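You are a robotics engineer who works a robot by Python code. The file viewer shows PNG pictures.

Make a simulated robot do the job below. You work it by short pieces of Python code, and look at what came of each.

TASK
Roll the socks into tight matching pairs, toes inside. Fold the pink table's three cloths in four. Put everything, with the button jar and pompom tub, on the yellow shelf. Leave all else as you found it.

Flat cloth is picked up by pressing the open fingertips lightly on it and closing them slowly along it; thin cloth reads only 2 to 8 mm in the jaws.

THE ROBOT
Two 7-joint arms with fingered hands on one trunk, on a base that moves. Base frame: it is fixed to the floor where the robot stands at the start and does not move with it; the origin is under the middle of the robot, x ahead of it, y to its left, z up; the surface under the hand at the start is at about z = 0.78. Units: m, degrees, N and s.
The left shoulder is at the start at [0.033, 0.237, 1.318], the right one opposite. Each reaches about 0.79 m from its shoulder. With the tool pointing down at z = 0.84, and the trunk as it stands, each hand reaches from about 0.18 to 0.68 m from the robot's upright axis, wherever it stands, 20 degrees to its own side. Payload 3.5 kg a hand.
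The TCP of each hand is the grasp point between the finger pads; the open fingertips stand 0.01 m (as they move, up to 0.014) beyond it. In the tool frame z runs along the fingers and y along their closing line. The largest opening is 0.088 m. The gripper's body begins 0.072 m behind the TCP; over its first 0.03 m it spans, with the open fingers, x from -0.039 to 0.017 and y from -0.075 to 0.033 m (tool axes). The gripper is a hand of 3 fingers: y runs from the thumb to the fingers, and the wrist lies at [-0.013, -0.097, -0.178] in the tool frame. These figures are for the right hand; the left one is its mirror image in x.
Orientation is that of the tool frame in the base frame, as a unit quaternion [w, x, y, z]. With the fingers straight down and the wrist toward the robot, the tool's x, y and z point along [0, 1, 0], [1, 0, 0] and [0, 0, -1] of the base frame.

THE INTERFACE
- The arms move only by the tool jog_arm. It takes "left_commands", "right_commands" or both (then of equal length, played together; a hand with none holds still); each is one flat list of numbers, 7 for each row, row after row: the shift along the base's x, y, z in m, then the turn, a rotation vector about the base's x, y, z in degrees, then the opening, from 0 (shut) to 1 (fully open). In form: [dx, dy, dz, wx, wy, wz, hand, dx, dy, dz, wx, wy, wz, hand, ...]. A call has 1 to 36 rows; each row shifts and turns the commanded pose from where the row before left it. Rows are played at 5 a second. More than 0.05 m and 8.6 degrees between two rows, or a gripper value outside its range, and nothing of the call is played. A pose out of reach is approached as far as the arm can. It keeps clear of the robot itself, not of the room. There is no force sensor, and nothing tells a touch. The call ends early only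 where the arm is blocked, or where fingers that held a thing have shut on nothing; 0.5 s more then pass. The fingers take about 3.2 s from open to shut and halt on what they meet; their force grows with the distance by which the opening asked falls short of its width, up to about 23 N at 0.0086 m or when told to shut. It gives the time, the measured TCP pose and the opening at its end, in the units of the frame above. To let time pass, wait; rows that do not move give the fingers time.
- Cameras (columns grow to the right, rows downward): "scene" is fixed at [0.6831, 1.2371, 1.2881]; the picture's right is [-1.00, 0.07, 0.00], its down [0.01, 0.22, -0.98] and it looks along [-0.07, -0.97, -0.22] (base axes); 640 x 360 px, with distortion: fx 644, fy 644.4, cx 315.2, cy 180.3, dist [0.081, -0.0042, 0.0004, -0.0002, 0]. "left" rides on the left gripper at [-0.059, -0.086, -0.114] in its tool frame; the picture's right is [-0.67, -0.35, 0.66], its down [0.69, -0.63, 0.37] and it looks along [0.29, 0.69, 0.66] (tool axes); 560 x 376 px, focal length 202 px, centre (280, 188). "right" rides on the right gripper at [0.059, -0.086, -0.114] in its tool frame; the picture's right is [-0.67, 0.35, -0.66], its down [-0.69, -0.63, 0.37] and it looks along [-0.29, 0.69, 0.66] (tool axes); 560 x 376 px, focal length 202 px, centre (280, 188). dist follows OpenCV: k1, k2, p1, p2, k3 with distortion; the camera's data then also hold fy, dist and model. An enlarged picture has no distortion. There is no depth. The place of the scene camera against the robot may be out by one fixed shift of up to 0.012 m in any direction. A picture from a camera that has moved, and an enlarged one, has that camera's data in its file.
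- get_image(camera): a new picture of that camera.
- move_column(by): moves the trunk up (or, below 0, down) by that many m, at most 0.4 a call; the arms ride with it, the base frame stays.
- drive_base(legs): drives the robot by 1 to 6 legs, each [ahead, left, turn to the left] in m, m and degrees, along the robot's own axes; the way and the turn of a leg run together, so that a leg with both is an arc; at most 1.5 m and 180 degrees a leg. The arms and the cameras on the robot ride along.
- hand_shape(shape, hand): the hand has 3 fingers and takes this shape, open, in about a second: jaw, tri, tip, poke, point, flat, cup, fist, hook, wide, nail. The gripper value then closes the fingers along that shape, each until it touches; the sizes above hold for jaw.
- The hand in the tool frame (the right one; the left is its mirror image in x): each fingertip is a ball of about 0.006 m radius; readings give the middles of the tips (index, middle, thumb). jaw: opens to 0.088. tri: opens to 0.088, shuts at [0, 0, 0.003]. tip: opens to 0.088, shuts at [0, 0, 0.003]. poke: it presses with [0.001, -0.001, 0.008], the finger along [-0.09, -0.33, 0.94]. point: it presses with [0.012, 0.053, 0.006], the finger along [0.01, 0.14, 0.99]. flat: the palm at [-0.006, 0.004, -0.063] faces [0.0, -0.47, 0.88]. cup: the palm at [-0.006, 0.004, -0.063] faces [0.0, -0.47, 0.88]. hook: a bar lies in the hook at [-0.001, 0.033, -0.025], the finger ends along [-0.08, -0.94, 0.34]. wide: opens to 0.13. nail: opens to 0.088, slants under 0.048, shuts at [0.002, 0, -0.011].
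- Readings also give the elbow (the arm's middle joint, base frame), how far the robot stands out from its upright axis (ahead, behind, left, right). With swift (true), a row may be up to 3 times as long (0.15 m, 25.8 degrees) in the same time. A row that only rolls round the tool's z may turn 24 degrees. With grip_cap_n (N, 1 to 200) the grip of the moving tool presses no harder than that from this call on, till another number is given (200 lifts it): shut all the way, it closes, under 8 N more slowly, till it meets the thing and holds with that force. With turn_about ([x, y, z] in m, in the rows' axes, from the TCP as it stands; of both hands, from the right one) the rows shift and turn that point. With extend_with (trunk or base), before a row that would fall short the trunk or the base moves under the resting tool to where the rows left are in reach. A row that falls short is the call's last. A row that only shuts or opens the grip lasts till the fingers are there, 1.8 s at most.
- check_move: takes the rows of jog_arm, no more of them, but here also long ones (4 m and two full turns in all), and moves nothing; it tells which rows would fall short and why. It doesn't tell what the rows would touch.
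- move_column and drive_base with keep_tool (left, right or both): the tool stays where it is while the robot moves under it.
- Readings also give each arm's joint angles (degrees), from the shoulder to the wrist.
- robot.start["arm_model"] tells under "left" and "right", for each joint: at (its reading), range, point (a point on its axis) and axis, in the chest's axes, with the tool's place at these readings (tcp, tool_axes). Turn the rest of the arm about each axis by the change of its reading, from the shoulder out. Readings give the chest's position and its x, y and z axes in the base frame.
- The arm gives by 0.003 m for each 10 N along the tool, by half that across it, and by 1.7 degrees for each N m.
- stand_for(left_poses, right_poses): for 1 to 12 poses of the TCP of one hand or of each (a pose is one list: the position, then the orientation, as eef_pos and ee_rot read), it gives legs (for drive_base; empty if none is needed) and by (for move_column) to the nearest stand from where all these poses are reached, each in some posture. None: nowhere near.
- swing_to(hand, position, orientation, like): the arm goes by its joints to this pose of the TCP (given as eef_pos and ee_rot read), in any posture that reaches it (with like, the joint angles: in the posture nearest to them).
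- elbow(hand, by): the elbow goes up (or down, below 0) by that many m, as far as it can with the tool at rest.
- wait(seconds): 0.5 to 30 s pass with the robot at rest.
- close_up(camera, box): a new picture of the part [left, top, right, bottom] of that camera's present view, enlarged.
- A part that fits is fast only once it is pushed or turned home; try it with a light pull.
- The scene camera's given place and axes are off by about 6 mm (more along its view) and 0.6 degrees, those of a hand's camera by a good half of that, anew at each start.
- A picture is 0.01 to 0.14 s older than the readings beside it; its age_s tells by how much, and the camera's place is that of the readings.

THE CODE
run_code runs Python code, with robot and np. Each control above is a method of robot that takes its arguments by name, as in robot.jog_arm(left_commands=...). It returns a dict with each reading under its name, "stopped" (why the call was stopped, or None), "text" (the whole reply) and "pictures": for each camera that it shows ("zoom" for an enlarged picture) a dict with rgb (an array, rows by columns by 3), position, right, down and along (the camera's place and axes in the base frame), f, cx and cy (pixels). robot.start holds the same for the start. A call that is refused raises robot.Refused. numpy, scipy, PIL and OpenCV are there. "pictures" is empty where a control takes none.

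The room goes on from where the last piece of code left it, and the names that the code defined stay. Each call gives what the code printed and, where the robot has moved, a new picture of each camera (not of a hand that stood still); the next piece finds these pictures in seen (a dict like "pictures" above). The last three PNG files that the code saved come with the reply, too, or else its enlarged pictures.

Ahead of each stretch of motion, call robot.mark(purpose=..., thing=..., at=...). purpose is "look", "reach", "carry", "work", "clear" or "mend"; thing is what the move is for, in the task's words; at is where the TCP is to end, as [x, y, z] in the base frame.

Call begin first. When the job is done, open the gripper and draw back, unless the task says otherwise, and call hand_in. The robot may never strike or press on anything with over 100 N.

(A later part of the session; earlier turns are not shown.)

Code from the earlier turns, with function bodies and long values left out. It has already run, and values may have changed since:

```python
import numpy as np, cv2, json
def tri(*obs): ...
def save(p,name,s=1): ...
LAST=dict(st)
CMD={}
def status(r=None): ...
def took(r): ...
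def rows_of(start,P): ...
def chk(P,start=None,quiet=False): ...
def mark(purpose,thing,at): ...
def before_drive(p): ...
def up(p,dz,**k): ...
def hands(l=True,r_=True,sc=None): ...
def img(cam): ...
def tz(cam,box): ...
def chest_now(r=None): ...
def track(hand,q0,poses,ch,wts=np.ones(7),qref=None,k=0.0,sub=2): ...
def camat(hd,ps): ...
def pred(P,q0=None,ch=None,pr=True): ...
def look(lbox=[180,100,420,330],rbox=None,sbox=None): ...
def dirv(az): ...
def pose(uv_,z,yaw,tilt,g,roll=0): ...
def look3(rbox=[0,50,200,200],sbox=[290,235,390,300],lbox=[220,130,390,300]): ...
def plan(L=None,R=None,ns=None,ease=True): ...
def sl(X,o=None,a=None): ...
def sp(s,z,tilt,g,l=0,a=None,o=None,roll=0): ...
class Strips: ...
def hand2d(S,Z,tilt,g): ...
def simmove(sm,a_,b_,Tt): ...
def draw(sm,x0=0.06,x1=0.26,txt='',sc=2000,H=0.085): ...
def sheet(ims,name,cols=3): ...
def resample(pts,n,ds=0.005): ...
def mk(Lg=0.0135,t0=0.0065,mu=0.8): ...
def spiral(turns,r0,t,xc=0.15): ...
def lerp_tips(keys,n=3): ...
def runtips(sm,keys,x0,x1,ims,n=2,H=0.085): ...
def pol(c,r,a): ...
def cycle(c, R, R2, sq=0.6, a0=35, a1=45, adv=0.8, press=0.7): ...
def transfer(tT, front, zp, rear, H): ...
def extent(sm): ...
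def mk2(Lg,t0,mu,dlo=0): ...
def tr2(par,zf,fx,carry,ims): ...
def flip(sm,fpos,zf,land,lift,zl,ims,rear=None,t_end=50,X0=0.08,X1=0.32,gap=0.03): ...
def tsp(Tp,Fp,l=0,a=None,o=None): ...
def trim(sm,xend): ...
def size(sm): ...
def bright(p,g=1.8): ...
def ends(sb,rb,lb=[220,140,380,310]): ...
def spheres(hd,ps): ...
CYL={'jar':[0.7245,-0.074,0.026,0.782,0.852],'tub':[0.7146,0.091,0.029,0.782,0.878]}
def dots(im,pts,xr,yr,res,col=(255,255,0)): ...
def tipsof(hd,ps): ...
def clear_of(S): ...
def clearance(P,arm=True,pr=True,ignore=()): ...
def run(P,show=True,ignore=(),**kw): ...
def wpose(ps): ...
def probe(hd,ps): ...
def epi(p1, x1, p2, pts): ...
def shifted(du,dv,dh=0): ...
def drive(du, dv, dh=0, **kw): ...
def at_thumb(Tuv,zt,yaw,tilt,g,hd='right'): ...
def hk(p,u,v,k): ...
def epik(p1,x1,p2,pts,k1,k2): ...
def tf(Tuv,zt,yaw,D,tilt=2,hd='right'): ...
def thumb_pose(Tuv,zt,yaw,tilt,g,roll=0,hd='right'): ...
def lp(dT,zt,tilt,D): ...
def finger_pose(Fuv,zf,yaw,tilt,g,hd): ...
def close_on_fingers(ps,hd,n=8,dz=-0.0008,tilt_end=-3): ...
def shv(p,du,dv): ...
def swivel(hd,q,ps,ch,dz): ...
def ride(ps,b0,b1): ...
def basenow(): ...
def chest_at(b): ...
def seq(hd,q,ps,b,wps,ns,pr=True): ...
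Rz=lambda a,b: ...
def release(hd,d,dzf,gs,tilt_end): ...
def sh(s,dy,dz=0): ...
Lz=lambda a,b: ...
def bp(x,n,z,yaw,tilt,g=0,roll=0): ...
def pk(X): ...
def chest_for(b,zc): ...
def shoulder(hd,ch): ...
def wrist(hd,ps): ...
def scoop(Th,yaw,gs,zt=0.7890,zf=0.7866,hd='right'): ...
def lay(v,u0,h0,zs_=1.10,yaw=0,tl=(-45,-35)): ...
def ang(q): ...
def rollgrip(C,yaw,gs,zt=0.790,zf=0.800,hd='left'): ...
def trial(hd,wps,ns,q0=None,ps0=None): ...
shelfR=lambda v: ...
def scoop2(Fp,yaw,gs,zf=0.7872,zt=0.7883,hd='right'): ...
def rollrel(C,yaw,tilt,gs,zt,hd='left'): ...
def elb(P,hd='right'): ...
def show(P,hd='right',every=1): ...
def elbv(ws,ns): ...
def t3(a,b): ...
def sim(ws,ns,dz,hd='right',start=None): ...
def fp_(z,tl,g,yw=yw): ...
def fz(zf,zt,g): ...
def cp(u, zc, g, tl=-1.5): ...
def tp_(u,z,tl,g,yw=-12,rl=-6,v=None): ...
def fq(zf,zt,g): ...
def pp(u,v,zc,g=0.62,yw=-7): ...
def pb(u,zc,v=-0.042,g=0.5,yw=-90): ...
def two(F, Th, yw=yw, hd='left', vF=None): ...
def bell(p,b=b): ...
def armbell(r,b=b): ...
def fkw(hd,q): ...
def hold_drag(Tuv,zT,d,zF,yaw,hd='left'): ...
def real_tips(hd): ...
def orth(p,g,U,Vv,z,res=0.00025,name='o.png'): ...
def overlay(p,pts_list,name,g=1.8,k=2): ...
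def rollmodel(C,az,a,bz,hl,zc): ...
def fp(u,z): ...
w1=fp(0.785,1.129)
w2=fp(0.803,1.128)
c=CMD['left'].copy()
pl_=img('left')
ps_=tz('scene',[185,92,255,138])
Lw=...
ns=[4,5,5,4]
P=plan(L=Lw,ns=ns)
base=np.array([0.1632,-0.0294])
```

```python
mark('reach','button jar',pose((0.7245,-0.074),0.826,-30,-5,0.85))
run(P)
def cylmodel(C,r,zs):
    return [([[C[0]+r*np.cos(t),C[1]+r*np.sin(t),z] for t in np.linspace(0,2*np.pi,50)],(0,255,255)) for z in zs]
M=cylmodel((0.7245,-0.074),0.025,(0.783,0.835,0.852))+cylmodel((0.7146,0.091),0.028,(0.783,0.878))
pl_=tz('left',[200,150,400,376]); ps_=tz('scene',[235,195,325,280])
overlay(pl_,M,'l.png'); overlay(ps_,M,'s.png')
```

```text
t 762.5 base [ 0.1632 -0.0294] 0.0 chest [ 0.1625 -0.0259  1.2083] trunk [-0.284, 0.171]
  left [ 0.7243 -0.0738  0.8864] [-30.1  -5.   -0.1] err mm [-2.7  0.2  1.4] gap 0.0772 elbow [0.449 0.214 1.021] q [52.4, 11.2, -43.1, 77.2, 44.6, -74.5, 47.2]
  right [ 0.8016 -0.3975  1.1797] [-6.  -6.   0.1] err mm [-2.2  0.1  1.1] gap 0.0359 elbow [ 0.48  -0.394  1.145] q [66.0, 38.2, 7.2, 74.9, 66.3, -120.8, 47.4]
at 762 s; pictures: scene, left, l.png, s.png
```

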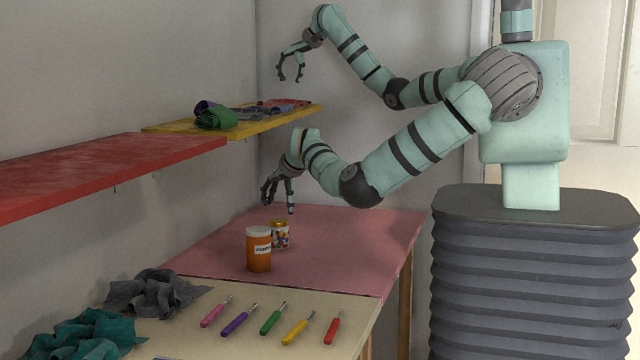

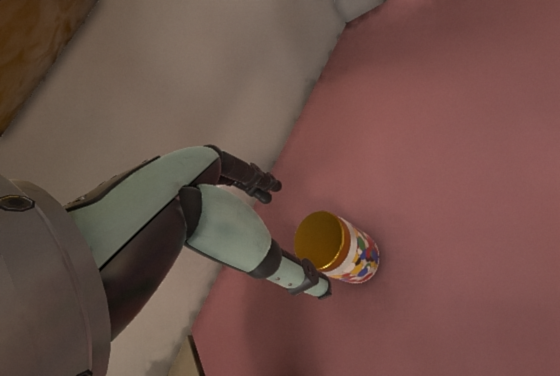

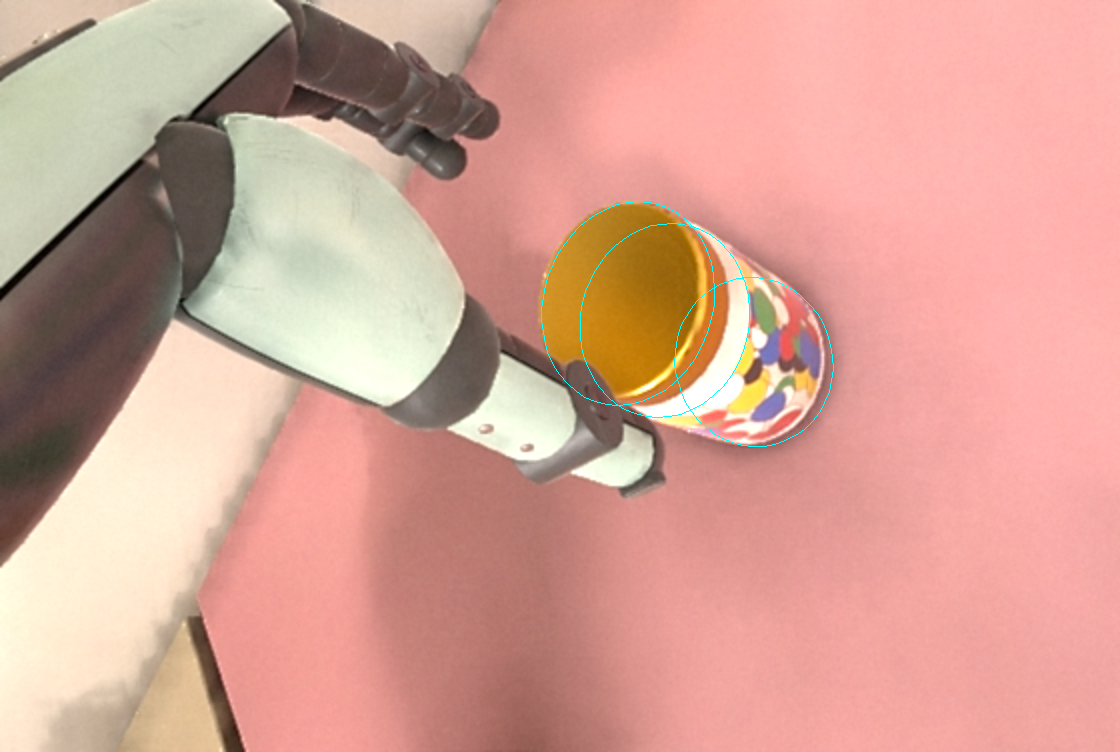

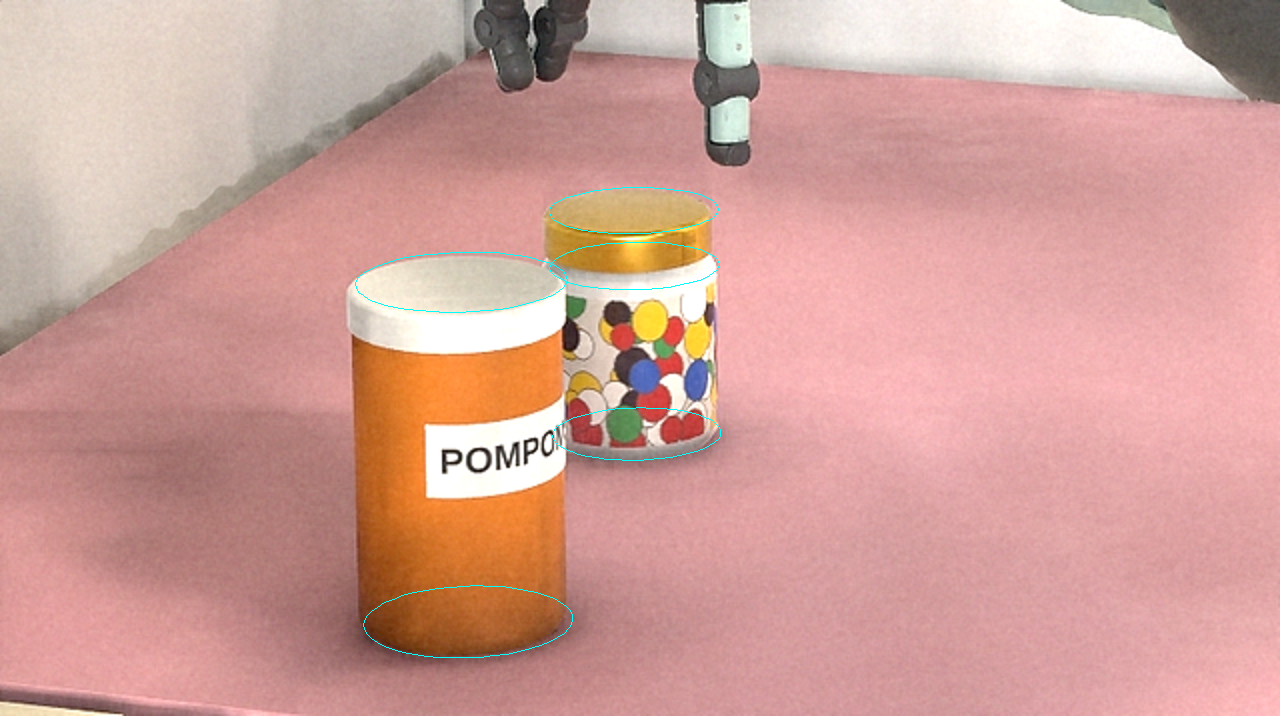

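```python
J=(0.7272,-0.0745)
g0=pose(J,0.8245,-30,-4,0.85); g1=pose(J,0.8245,-30,-4,0.40)
P=plan(L=[g0],ns=[6]); clearance(P,ignore=('jar',))
run(P,ignore=('jar',))
P=plan(L=[g1],ns=[1],ease=False)
run(P,ignore=('jar',),grip_cap_n=10)
print(LAST['left_fingertips'])
ps_=tz('scene',[245,195,325,260]); save(bright(ps_,1.6),'s.png',2)
pl_=tz('left',[180,110,400,340]); save(bright(pl_,1.7),'l.png',2)
```

```text
left clear {'jar': (-0.001, 5), 'shelf': (0.042, 0)} elbow end [0.44 0.2  1.01] q [ 51.   8. -47.  65.  39. -62.  43.] ikerr 0.0
t 764.1 base [ 0.1632 -0.0294] 0.0 chest [ 0.1624 -0.0259  1.2083] trunk [-0.284, 0.171]
  left [ 0.7246 -0.075   0.8259] [-30.2  -4.1  -0.2] err mm [-2.6 -0.5  1.4] gap 0.0783 elbow [0.439 0.204 1.01 ] q [50.3, 8.8, -46.0, 67.6, 39.4, -63.3, 42.9]
  right [ 0.8015 -0.3974  1.1798] [-6.  -6.   0.1] err mm [-2.3  0.1  1.2] gap 0.0359 elbow [ 0.48  -0.394  1.145] q [66.1, 38.2, 7.2, 74.8, 66.3, -120.8, 47.4]
t 765.8 base [ 0.1632 -0.0294] 0.0 chest [ 0.1625 -0.0259  1.2083] trunk [-0.284, 0.171]
  left [ 0.7247 -0.075   0.8262] [-30.2  -4.1  -0.2] err mm [-2.5 -0.5  1.7] gap 0.0451 elbow [0.439 0.204 1.01 ] q [50.4, 8.8, -46.0, 67.6, 39.4, -63.3, 42.9]
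  right [ 0.8015 -0.3976  1.1797] [-6.  -6.   0.1] err mm [-2.2 -0.1  1.1] gap 0.0359 elbow [ 0.48  -0.394  1.145] q [66.1, 38.2, 7.2, 74.8, 66.3, -120.8, 47.4]
[[-0.0051, 0.0292, 0.0027], [0.0106, 0.027, 0.0025], [-0.0019, -0.0308, 0.0031]]
at 766 s; pictures: scene, left, s.png, l.png
```

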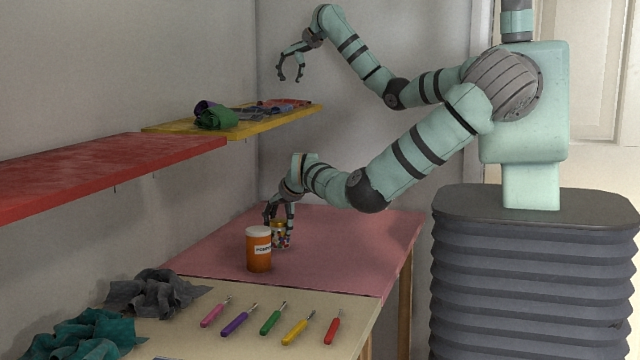

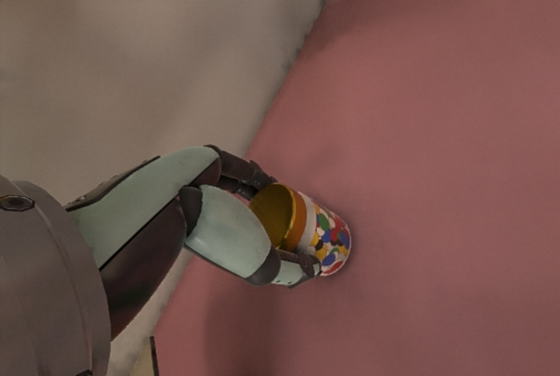

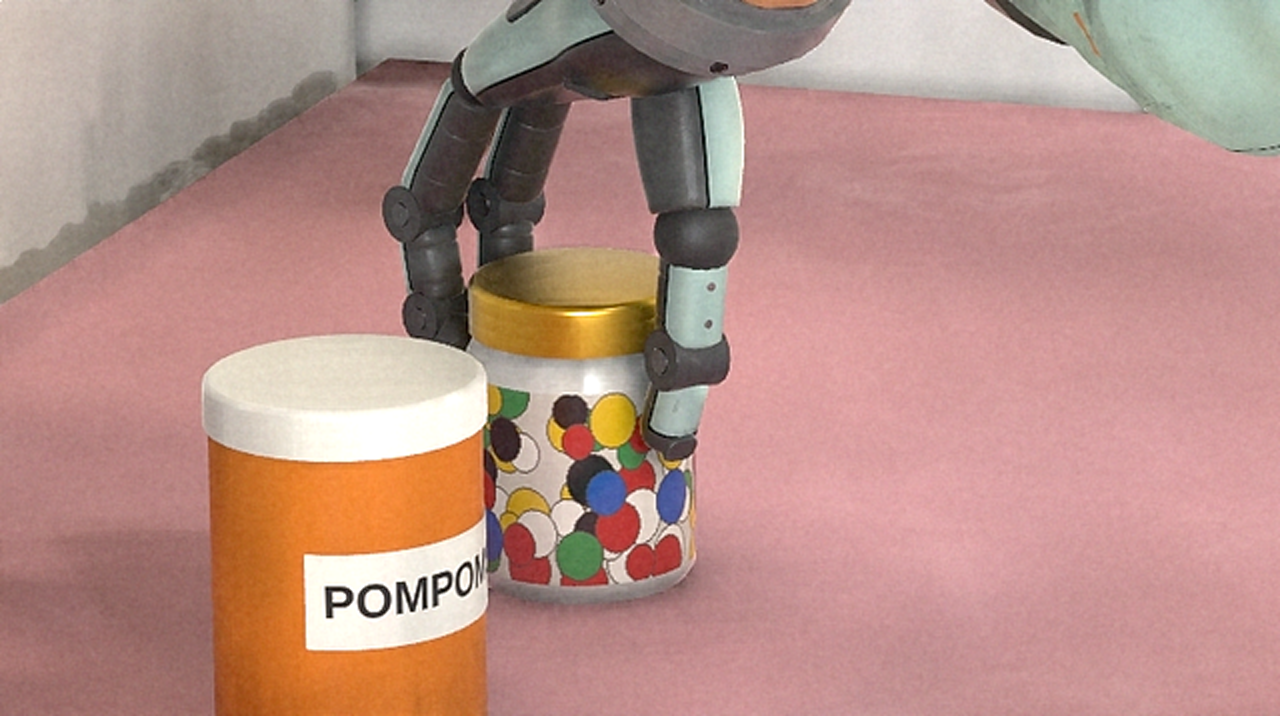

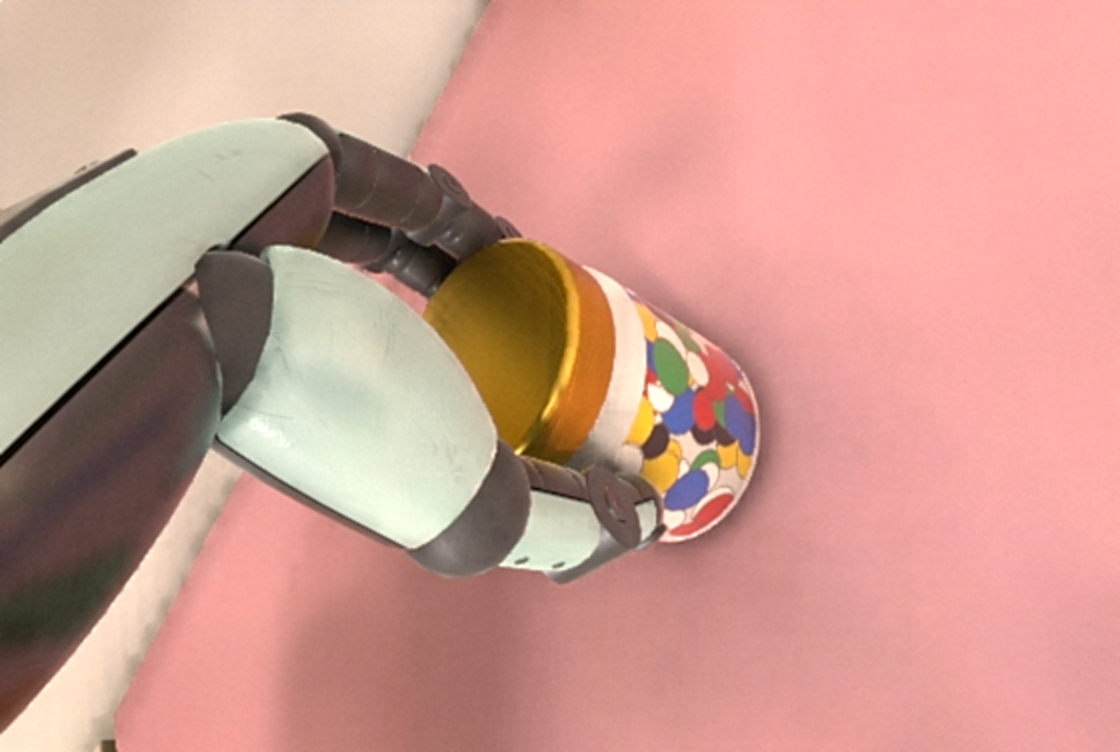

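```python
CYL.pop('jar',None); G=0.40
Lw=[pose((0.722,-0.072),0.86,-30,-4,G),pose((0.685,-0.05),0.94,-33,-5,G),pose((0.665,-0.02),1.06,-37,-7,G),pose((0.672,0.0),1.160,-42,-7,G),pose((0.73,0.010),1.176,-45,-5,G),pose((0.777,0.016),1.165,-45,-4,G)]
ns=[4,3,4,5,4,5]
P=plan(L=Lw,ns=ns); clearance(P); chk(P)
ch=chest_now(); sim(Lw,ns,0.0,hd='left'); print('bell',armbell(pred(P,pr=False)['left'],b=base))
print(np.round(P['left'][:,:3],3).tolist() if hasattr(P['left'],'shape') else np.round(np.array(P['left'])[:,:3],3).tolist())
```

```text
left clear {'purple': (0.022, 24), 'black': (0.04, 24), 'green': (0.032, 24), 'shelf(f)': (0.034, 10)} elbow end [0.52 0.24 1.17] q [  78.   22.  -19.   70.   88. -108.   31.] ikerr 0.0
left 25 rows, max step 0.0343 1.3
every row is in reach
   [0.722, -0.072, 0.86, -30.0, -4.0, 0.0, 0.4] err 0.0000 elb v 0.146 z 1.015 [51.0, 10.0, -44.0, 73.0, 42.0, -70.0, 45.0] sw 0.506
   [0.685, -0.05, 0.94, -33.0, -5.0, 0.0, 0.4] err 0.0000 elb v 0.176 z 1.016 [49.0, 16.0, -39.0, 95.0, 53.0, -89.0, 52.0] sw 0.440
   [0.665, -0.02, 1.06, -37.0, -7.0, 0.0, 0.4] err 0.0000 elb v 0.203 z 1.059 [57.0, 23.0, -31.0, 108.0, 73.0, -108.0, 59.0] sw 0.392
   [0.672, 0.0, 1.16, -42.0, -7.0, 0.0, 0.4] err 0.0000 elb v 0.219 z 1.129 [69.0, 28.0, -24.0, 104.0, 93.0, -116.0, 59.0] sw 0.408
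   [0.73, 0.01, 1.176, -45.0, -5.0, 0.0, 0.4] err 0.0000 elb v 0.210 z 1.155 [75.0, 25.0, -20.0, 85.0, 93.0, -113.0, 43.0] sw 0.471
   [0.777, 0.016, 1.165, -45.0, -4.0, 0.0, 0.4] err 0.0000 elb v 0.199 z 1.168 [78.0, 22.0, -19.0, 70.0, 88.0, -108.0, 31.0] sw 0.514
bell 0.041195004561368403
[[0.727, -0.074, 0.829], [0.726, -0.074, 0.837], [0.724, -0.073, 0.847], [0.722, -0.072, 0.86], [0.713, -0.067, 0.881], [0.697, -0.059, 0.91], [0.685, -0.05, 0.94], [0.678, -0.042, 0.97], [0.671, -0.034, 1.002], [0.667, -0.026, 1.033], [0.665, -0.02, 1.06], [0.665, -0.015, 1.085], [0.666, -0.011, 1.109], [0.668, -0.007, 1.132], [0.67, -0.003, 1.149], [0.672, 0.0, 1.16], [0.68, 0.003, 1.166], [0.697, 0.006, 1.171], [0.715, 0.008, 1.175], [0.73, 0.01, 1.176], [0.742, 0.012, 1.175], [0.753, 0.013, 1.172], [0.764, 0.014, 1.169], [0.772, 0.015, 1.167], [0.777, 0.016, 1.165]]
at 766 s; pictures: scene
```

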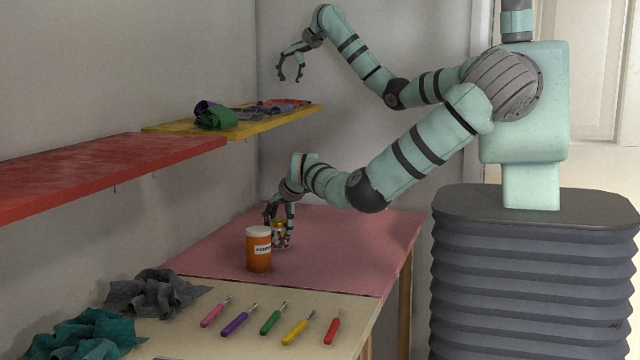

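```python
mark('carry','button jar',pose((0.777,0.016),1.143,-45,-4,G))
run(P,grip_cap_n=10)
M=cylmodel((0.775,0.016),0.025,(1.10,))
pl_=tz('left',[160,90,420,350]); ps_=tz('scene',[195,75,295,138])
overlay(pl_,M,'l.png'); overlay(ps_,M,'s.png')
```

```text
t 771.2 base [ 0.1632 -0.0294] 0.0 chest [ 0.1631 -0.0255  1.2084] trunk [-0.284, 0.171]
  left [0.7748 0.0159 1.1664] [-44.8  -4.1  -0.2] err mm [-2.2 -0.1  1.4] gap 0.0451 elbow [0.516 0.243 1.171] q [78.5, 23.4, -20.6, 72.0, 89.7, -107.0, 32.3]
  right [ 0.8017 -0.3972  1.1798] [-6.  -6.   0.1] err mm [-2.   0.3  1.2] gap 0.0359 elbow [ 0.48  -0.394  1.145] q [66.0, 38.3, 7.3, 75.0, 66.3, -120.9, 47.4]
at 771 s; pictures: scene, left, l.png, s.png
```

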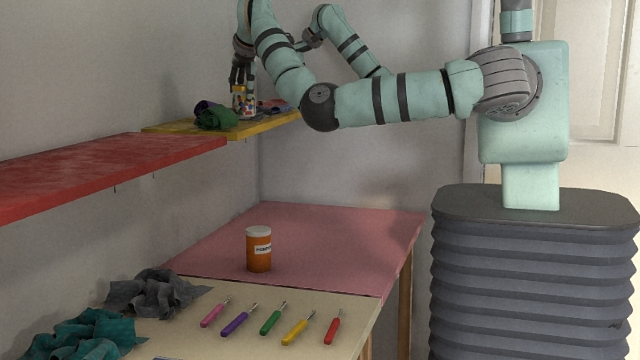

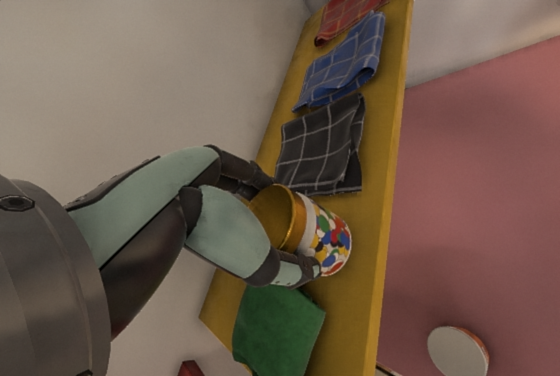

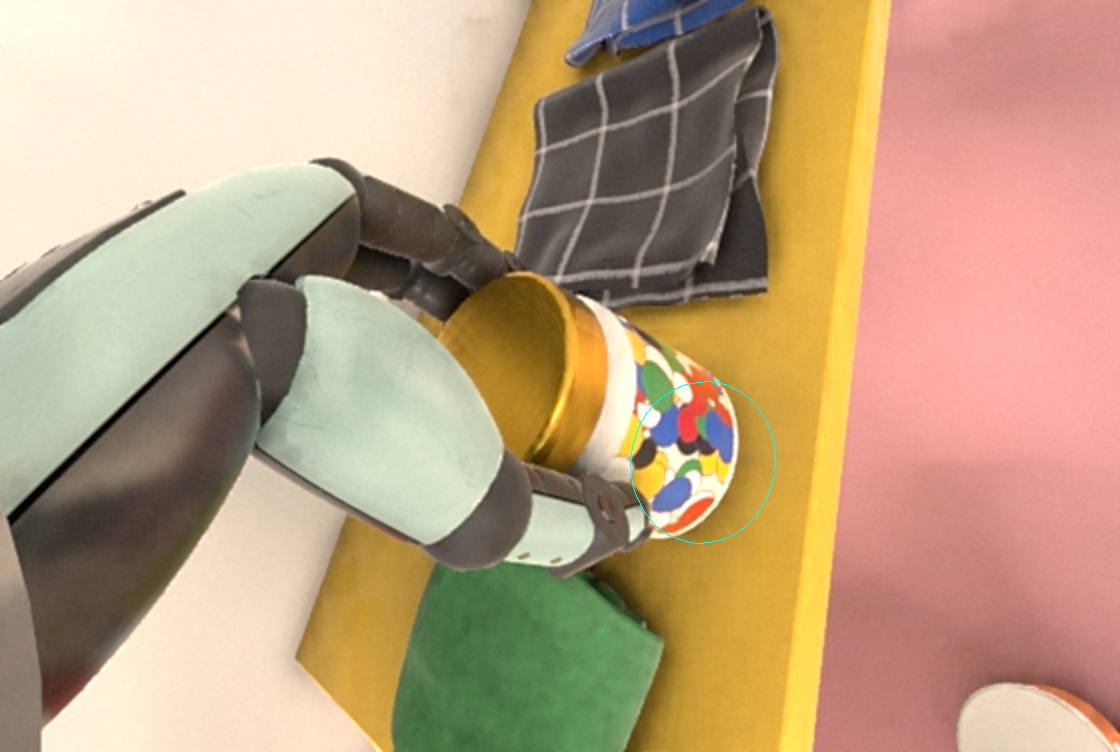

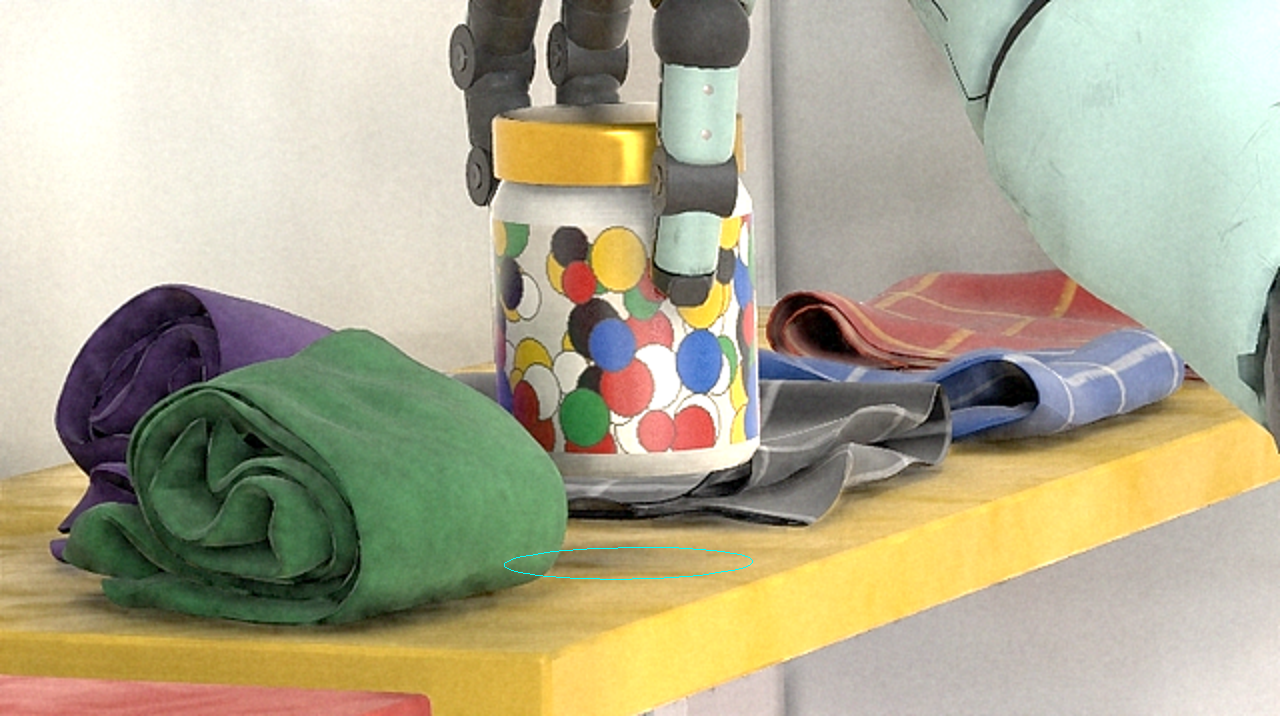

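```python
P=plan(L=[pose((0.780,0.014),1.150,-45,-4,G),pose((0.7805,0.014),1.1425,-45,-4,G)],ns=[3,4]); clearance(P)
run(P,grip_cap_n=10,ignore=('purple',))
ps_=tz('scene',[215,85,275,130]); save(bright(ps_,1.5),'s.png',2)
```

```text
left clear {'purple': (0.013, 3), 'black': (0.02, 6), 'green': (0.028, 6), 'shelf(f)': (0.032, 6)} elbow end [0.52 0.24 1.16] q [  76.   22.  -21.   71.   86. -104.   29.] ikerr 0.0
t 773.0 base [ 0.1631 -0.0294] 0.0 chest [ 0.1621 -0.0255  1.2084] trunk [-0.284, 0.171]
  left [0.7777 0.0138 1.1456] [-44.8  -4.2  -0.1] err mm [-2.8 -0.2  3.1] gap 0.0448 elbow [0.513 0.243 1.158] q [76.2, 22.7, -21.2, 72.1, 87.1, -104.2, 30.3]
  right [ 0.801  -0.3974  1.18  ] [-6.  -6.   0.1] err mm [-2.7  0.2  1.4] gap 0.0359 elbow [ 0.48  -0.394  1.145] q [66.0, 38.2, 7.3, 74.9, 66.3, -120.8, 47.4]
at 773 s; pictures: scene, left, s.png
```

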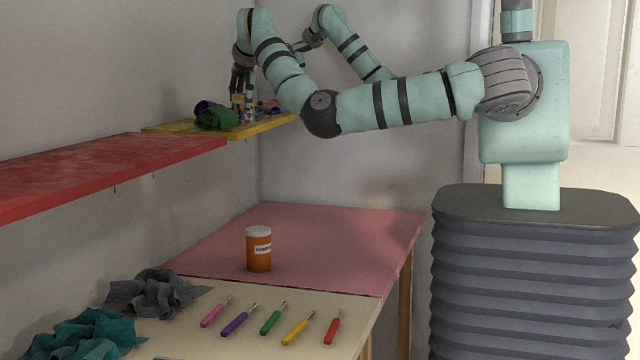

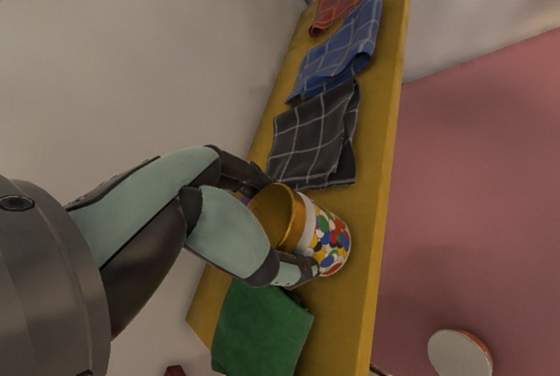

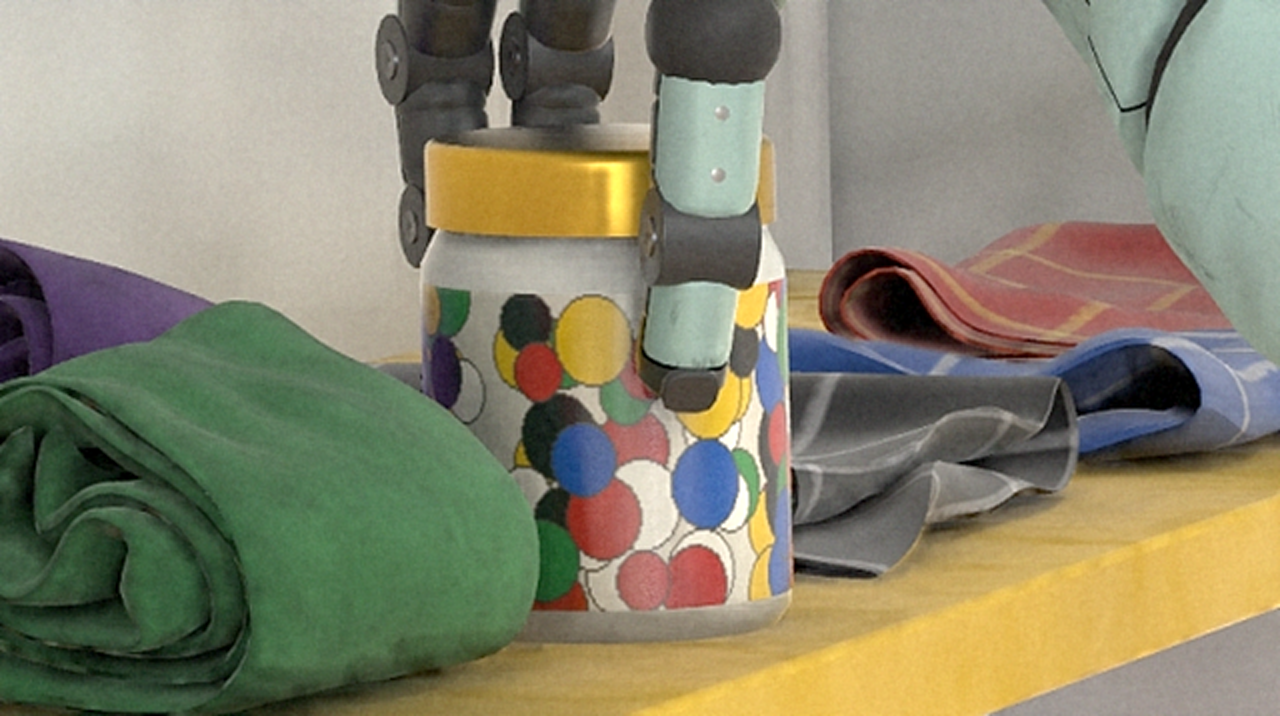

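```python
c=CMD['left'].copy()
o1=up(c,0.001,g=0.76)
Lw=[up(c,0.050,g=0.78),pose((0.690,0.045),1.195,-30,-14,0.85),pose((0.652,0.07),1.07,-22,-15,0.9),pose((0.688,0.088),0.955,-15,-11,0.9),pose((0.7175,0.091),0.908,-12,-9,0.9)]
ns=[4,5,5,4,4]
mark('clear','button jar',Lw[0])
try: run(plan(L=[o1],ns=[1],ease=False),ignore=('purple',))
except Exception as e: print('EXC',e); status()
CYL['jar']=[0.778,0.014,0.026,1.1,1.171]
P=plan(L=Lw,ns=ns); clearance(P); chk(P)
ch=chest_now(); sim(Lw,ns,0.0,hd='left'); print('bell',armbell(pred(P,pr=False)['left'],b=base))
pl_=tz('left',[160,90,420,350]); save(bright(pl_,1.7),'l.png',2)
```

```text
t 774.2 base [ 0.1632 -0.0294] 0.0 chest [ 0.1628 -0.0255  1.2084] trunk [-0.284, 0.171]
  left [0.7779 0.0145 1.1449] [-44.8  -4.2  -0.1] err mm [-2.6  0.5  1.4] gap 0.0691 elbow [0.512 0.244 1.158] q [76.1, 22.8, -21.2, 72.3, 87.2, -104.3, 30.4]
  right [ 0.8016 -0.3974  1.1798] [-6.  -6.   0.1] err mm [-2.2  0.2  1.2] gap 0.0359 elbow [ 0.48  -0.394  1.145] q [66.0, 38.3, 7.3, 74.9, 66.3, -120.9, 47.4]
left clear {'tub': (0.019, 21), 'purple': (0.011, 0), 'black': (0.025, 0), 'green': (0.027, 0), 'jar': (-0.002, 0), 'shelf(f)': (0.03, 13)} elbow end [0.4  0.33 1.  ] q [ 39.  29. -34. 100.  42. -84.  61.] ikerr 0.0
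left 22 rows, max step 0.0345 4.9
every row is in reach
   [0.78, 0.014, 1.193, -45.0, -4.0, 0.0, 0.78] err 0.0000 elb v 0.197 z 1.194 [83.0, 23.0, -20.0, 66.0, 91.0, -108.0, 31.0] sw 0.523
   [0.69, 0.045, 1.195, -30.0, -14.0, 0.0, 0.85] err 0.0000 elb v 0.256 z 1.143 [69.0, 35.0, -22.0, 108.0, 88.0, -114.0, 67.0] sw 0.390
   [0.652, 0.07, 1.07, -22.0, -15.0, 0.0, 0.9] err 0.0000 elb v 0.279 z 1.047 [47.0, 35.0, -26.0, 125.0, 67.0, -109.0, 72.0] sw 0.322
   [0.688, 0.088, 0.955, -15.0, -11.0, 0.0, 0.9] err 0.0000 elb v 0.278 z 1.005 [38.0, 32.0, -32.0, 112.0, 48.0, -92.0, 64.0] sw 0.376
   [0.718, 0.091, 0.908, -12.0, -9.0, 0.0, 0.9] err 0.0000 elb v 0.269 z 1.000 [39.0, 29.0, -34.0, 100.0, 42.0, -84.0, 61.0] sw 0.420
bell 0.08455521368607721
at 774 s; pictures: scene, left, l.png
```

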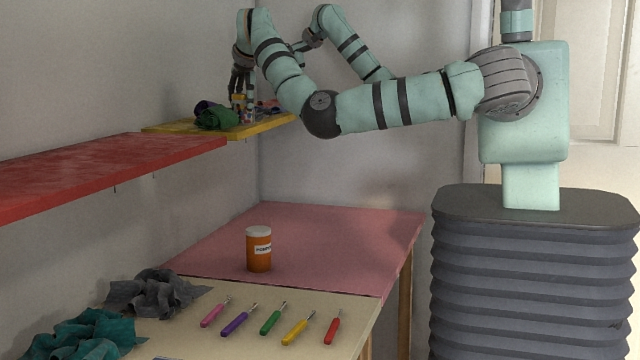

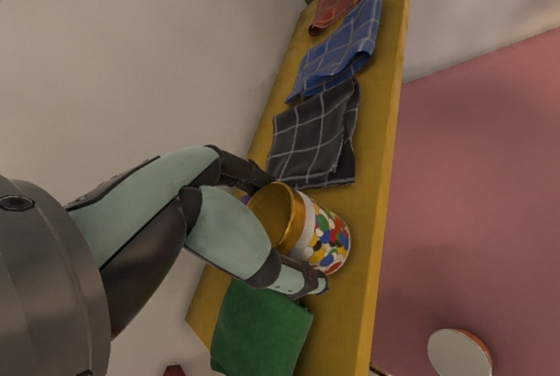

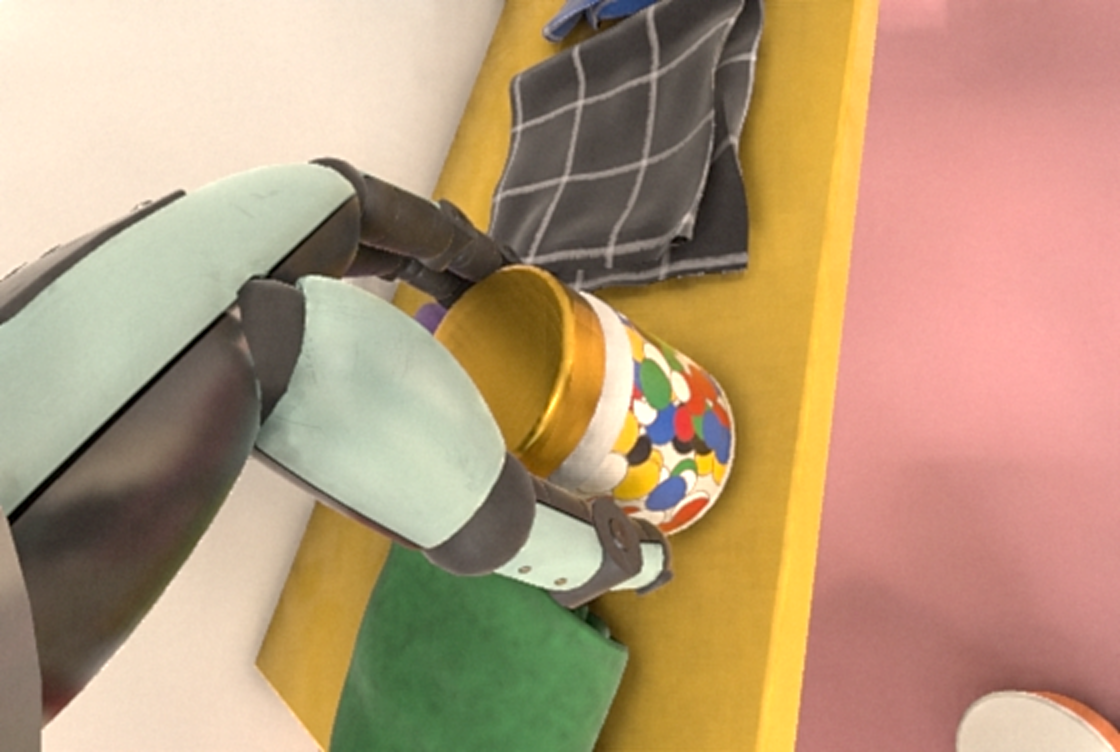

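```python
c=CMD['left'].copy()
Lw=[up(c,0.032),up(c,0.056,g=0.78,u=0.775,v=0.016),pose((0.700,0.042),1.205,-32,-13,0.85),pose((0.650,0.07),1.08,-22,-15,0.9),pose((0.686,0.088),0.958,-15,-11,0.9),pose((0.7175,0.091),0.910,-12,-9,0.9)]
ns=[3,2,4,5,4,4]
P=plan(L=Lw,ns=ns); clearance(P); chk(P)
print(np.round(np.array(P['left'])[:11,:5],3))
for i,ps in enumerate(P['left'][:10]): print(i,round(clear_of(spheres('left',ps))['jar'],3),end='; ')
```

```text
left clear {'tub': (0.02, 21), 'purple': (0.01, 0), 'black': (0.023, 0), 'green': (0.027, 0), 'jar': (-0.003, 0), 'shelf(f)': (0.03, 14)} elbow end [0.4  0.33 1.  ] q [ 39.  30. -35. 101.  43. -84.  62.] ikerr 0.0
left 22 rows, max step 0.0366 5.3
every row is in reach
[[  0.78    0.014   1.151 -45.     -4.   ]
 [  0.78    0.014   1.163 -45.     -4.   ]
 [  0.78    0.014   1.176 -45.     -4.   ]
 [  0.779   0.015   1.19  -45.     -4.   ]
 [  0.775   0.016   1.2   -45.     -4.   ]
 [  0.763   0.02    1.202 -43.437  -5.276]
 [  0.742   0.027   1.204 -39.749  -8.151]
 [  0.718   0.035   1.205 -35.436 -11.202]
 [  0.7     0.042   1.205 -32.    -13.   ]
 [  0.686   0.048   1.196 -29.659 -13.654]
 [  0.673   0.054   1.174 -27.575 -14.206]]
0 -0.003; 1 -0.001; 2 0.005; 3 0.013; 4 0.024; 5 0.026; 6 0.03; 7 0.033; 8 0.037; 9 0.037;
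at 774 s; pictures: scene
```

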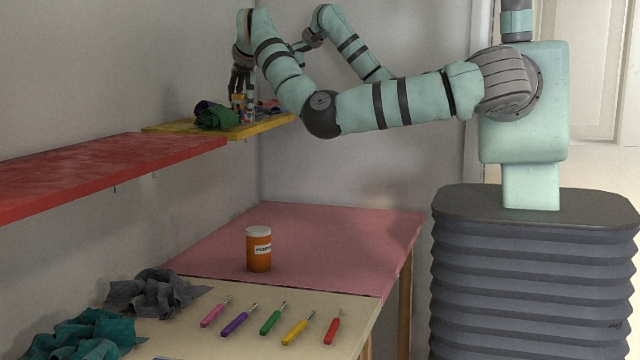

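```python
mark('reach','pompom tub',pose((0.7175,0.091),0.853,-12,-9,0.9))
run(P,ignore=('jar','purple','tub'))
M=cylmodel((0.7155,0.091),0.028,(0.783,0.866))+cylmodel((0.7155,0.091),0.0295,(0.878,))
pl_=tz('left',[200,150,400,376]); ps_=tz('scene',[215,195,305,280])
overlay(pl_,M,'l.png'); overlay(ps_,M,'s.png')
p2=tz('scene',[175,80,315,145]); save(bright(p2,1.6),'s2.png',2)
```

```text
t 779.0 base [ 0.1631 -0.0294] 0.0 chest [ 0.1623 -0.0252  1.2081] trunk [-0.284, 0.171]
  left [0.7147 0.0917 0.9112] [-12.2  -9.1   0.1] err mm [-2.8  0.7  1.2] gap 0.0797 elbow [0.398 0.328 1.   ] q [38.3, 30.0, -34.0, 102.1, 42.8, -84.9, 61.9]
  right [ 0.8015 -0.397   1.1799] [-6.  -6.   0.1] err mm [-2.2  0.6  1.3] gap 0.0359 elbow [ 0.48  -0.394  1.145] q [66.1, 38.2, 7.2, 74.8, 66.3, -120.8, 47.3]
at 779 s; pictures: scene, left, l.png, s.png, s2.png
```

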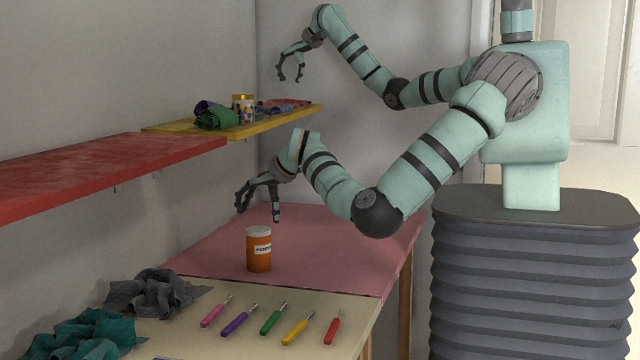

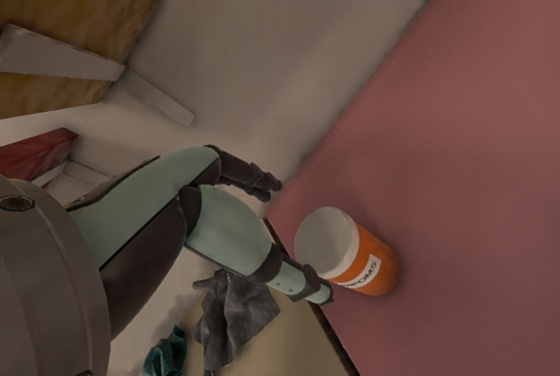

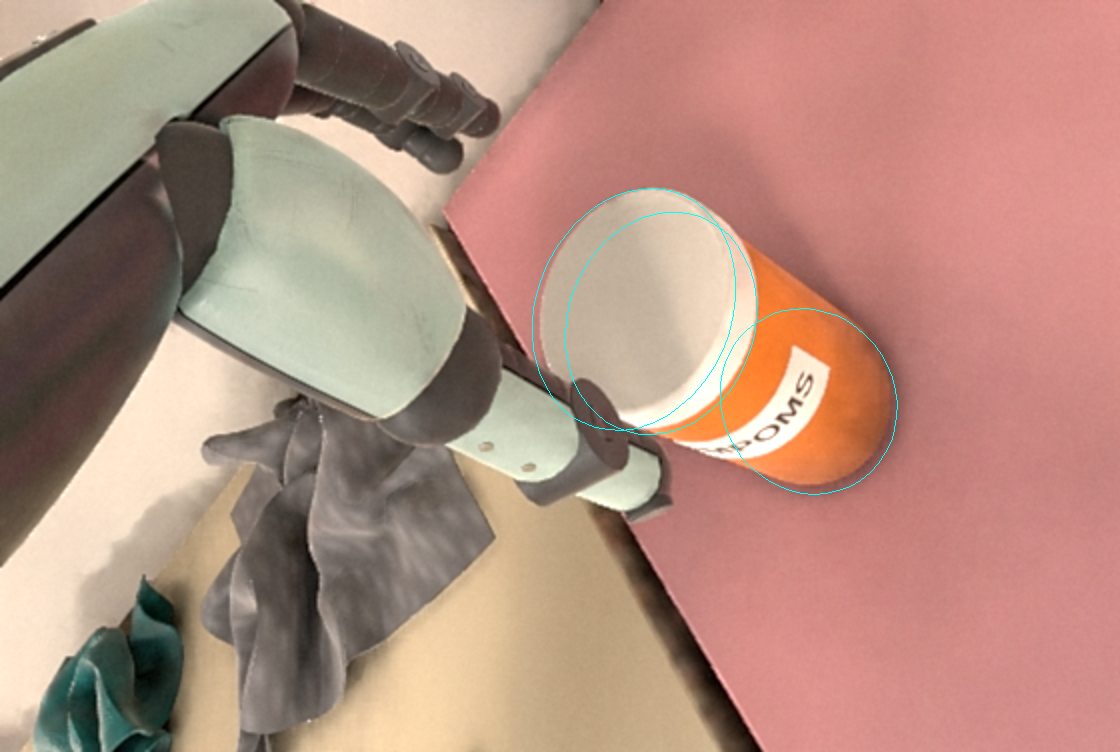

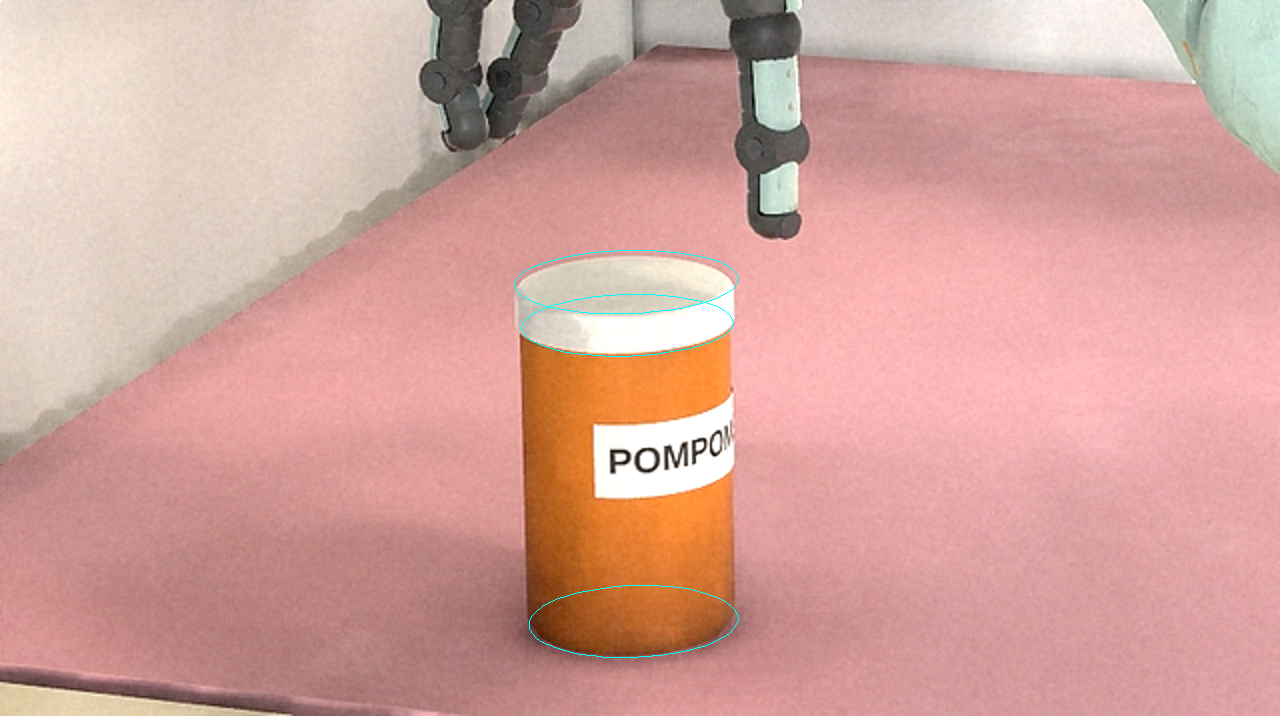

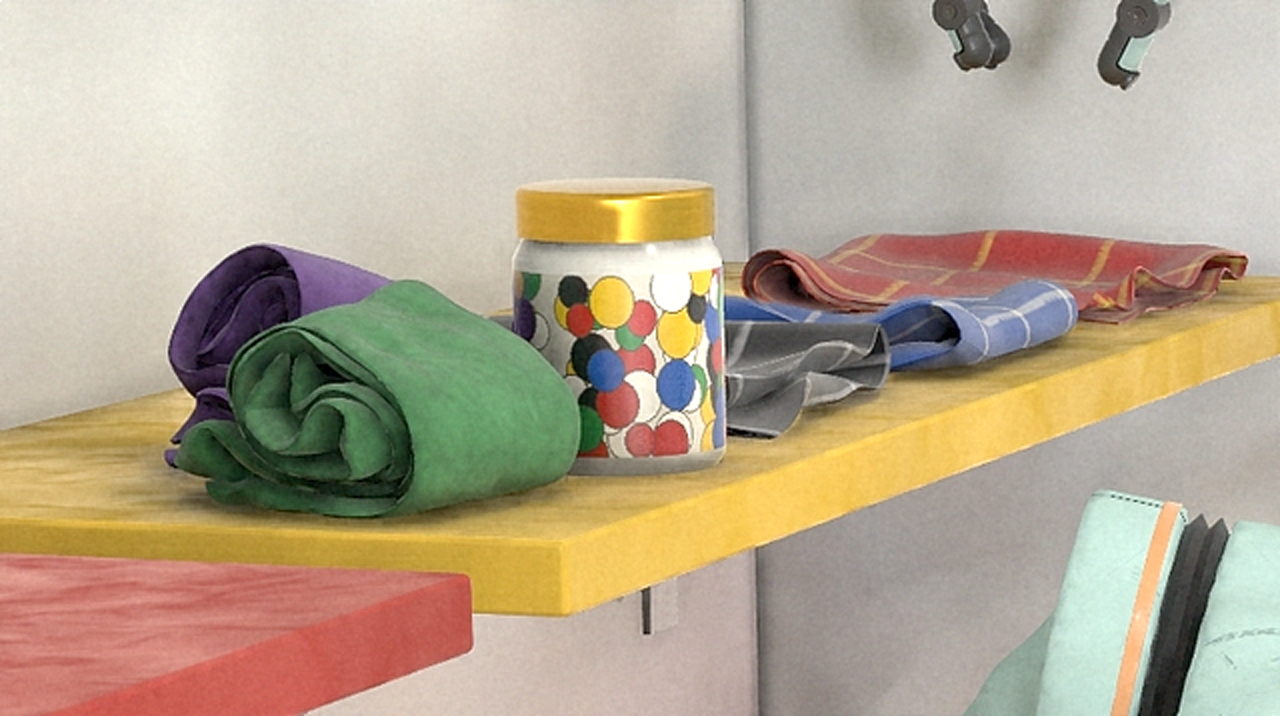

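```python
Tb=(0.7187,0.0888)
g0=pose(Tb,0.8525,-12,-7,0.9); g1=pose(Tb,0.8525,-12,-7,0.48)
run(plan(L=[g0],ns=[6]),ignore=('tub',))
run(plan(L=[g1,g1],ns=[1,1],ease=False),ignore=('tub',),grip_cap_n=5)
print(LAST['left_fingertips'])
ps_=tz('scene',[220,195,310,280]); save(bright(ps_,1.6),'s.png',2)
pl_=tz('left',[180,110,400,340]); save(bright(pl_,1.7),'l.png',2)
```

```text
t 780.5 base [ 0.1632 -0.0294] 0.0 chest [ 0.1622 -0.0251  1.2081] trunk [-0.284, 0.171]
  left [0.7152 0.0896 0.8539] [-12.1  -7.3  -0.1] err mm [-3.5  0.8  1.4] gap 0.0797 elbow [0.387 0.319 0.987] q [36.0, 27.9, -37.1, 94.6, 37.0, -75.7, 58.9]
  right [ 0.8015 -0.3969  1.18  ] [-6.  -6.   0.1] err mm [-2.3  0.7  1.4] gap 0.0359 elbow [ 0.48  -0.394  1.145] q [66.1, 38.2, 7.2, 74.7, 66.2, -120.8, 47.3]
t 781.9 base [ 0.1632 -0.0294] 0.0 chest [ 0.1622 -0.0252  1.2081] trunk [-0.284, 0.171]
  left [0.7154 0.0897 0.8543] [-12.1  -7.3  -0.1] err mm [-3.3  0.9  1.8] gap 0.0537 elbow [0.387 0.319 0.987] q [36.0, 27.9, -37.0, 94.6, 37.0, -75.7, 58.9]
  right [ 0.8015 -0.3969  1.18  ] [-6.  -6.   0.1] err mm [-2.3  0.7  1.4] gap 0.0359 elbow [ 0.48  -0.394  1.145] q [66.1, 38.2, 7.2, 74.7, 66.2, -120.8, 47.3]
[[-0.0046, 0.034, 0.0042], [0.0089, 0.031, 0.0032], [-0.0009, -0.0312, 0.0039]]
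at 782 s; pictures: scene, left, s.png, l.png
```

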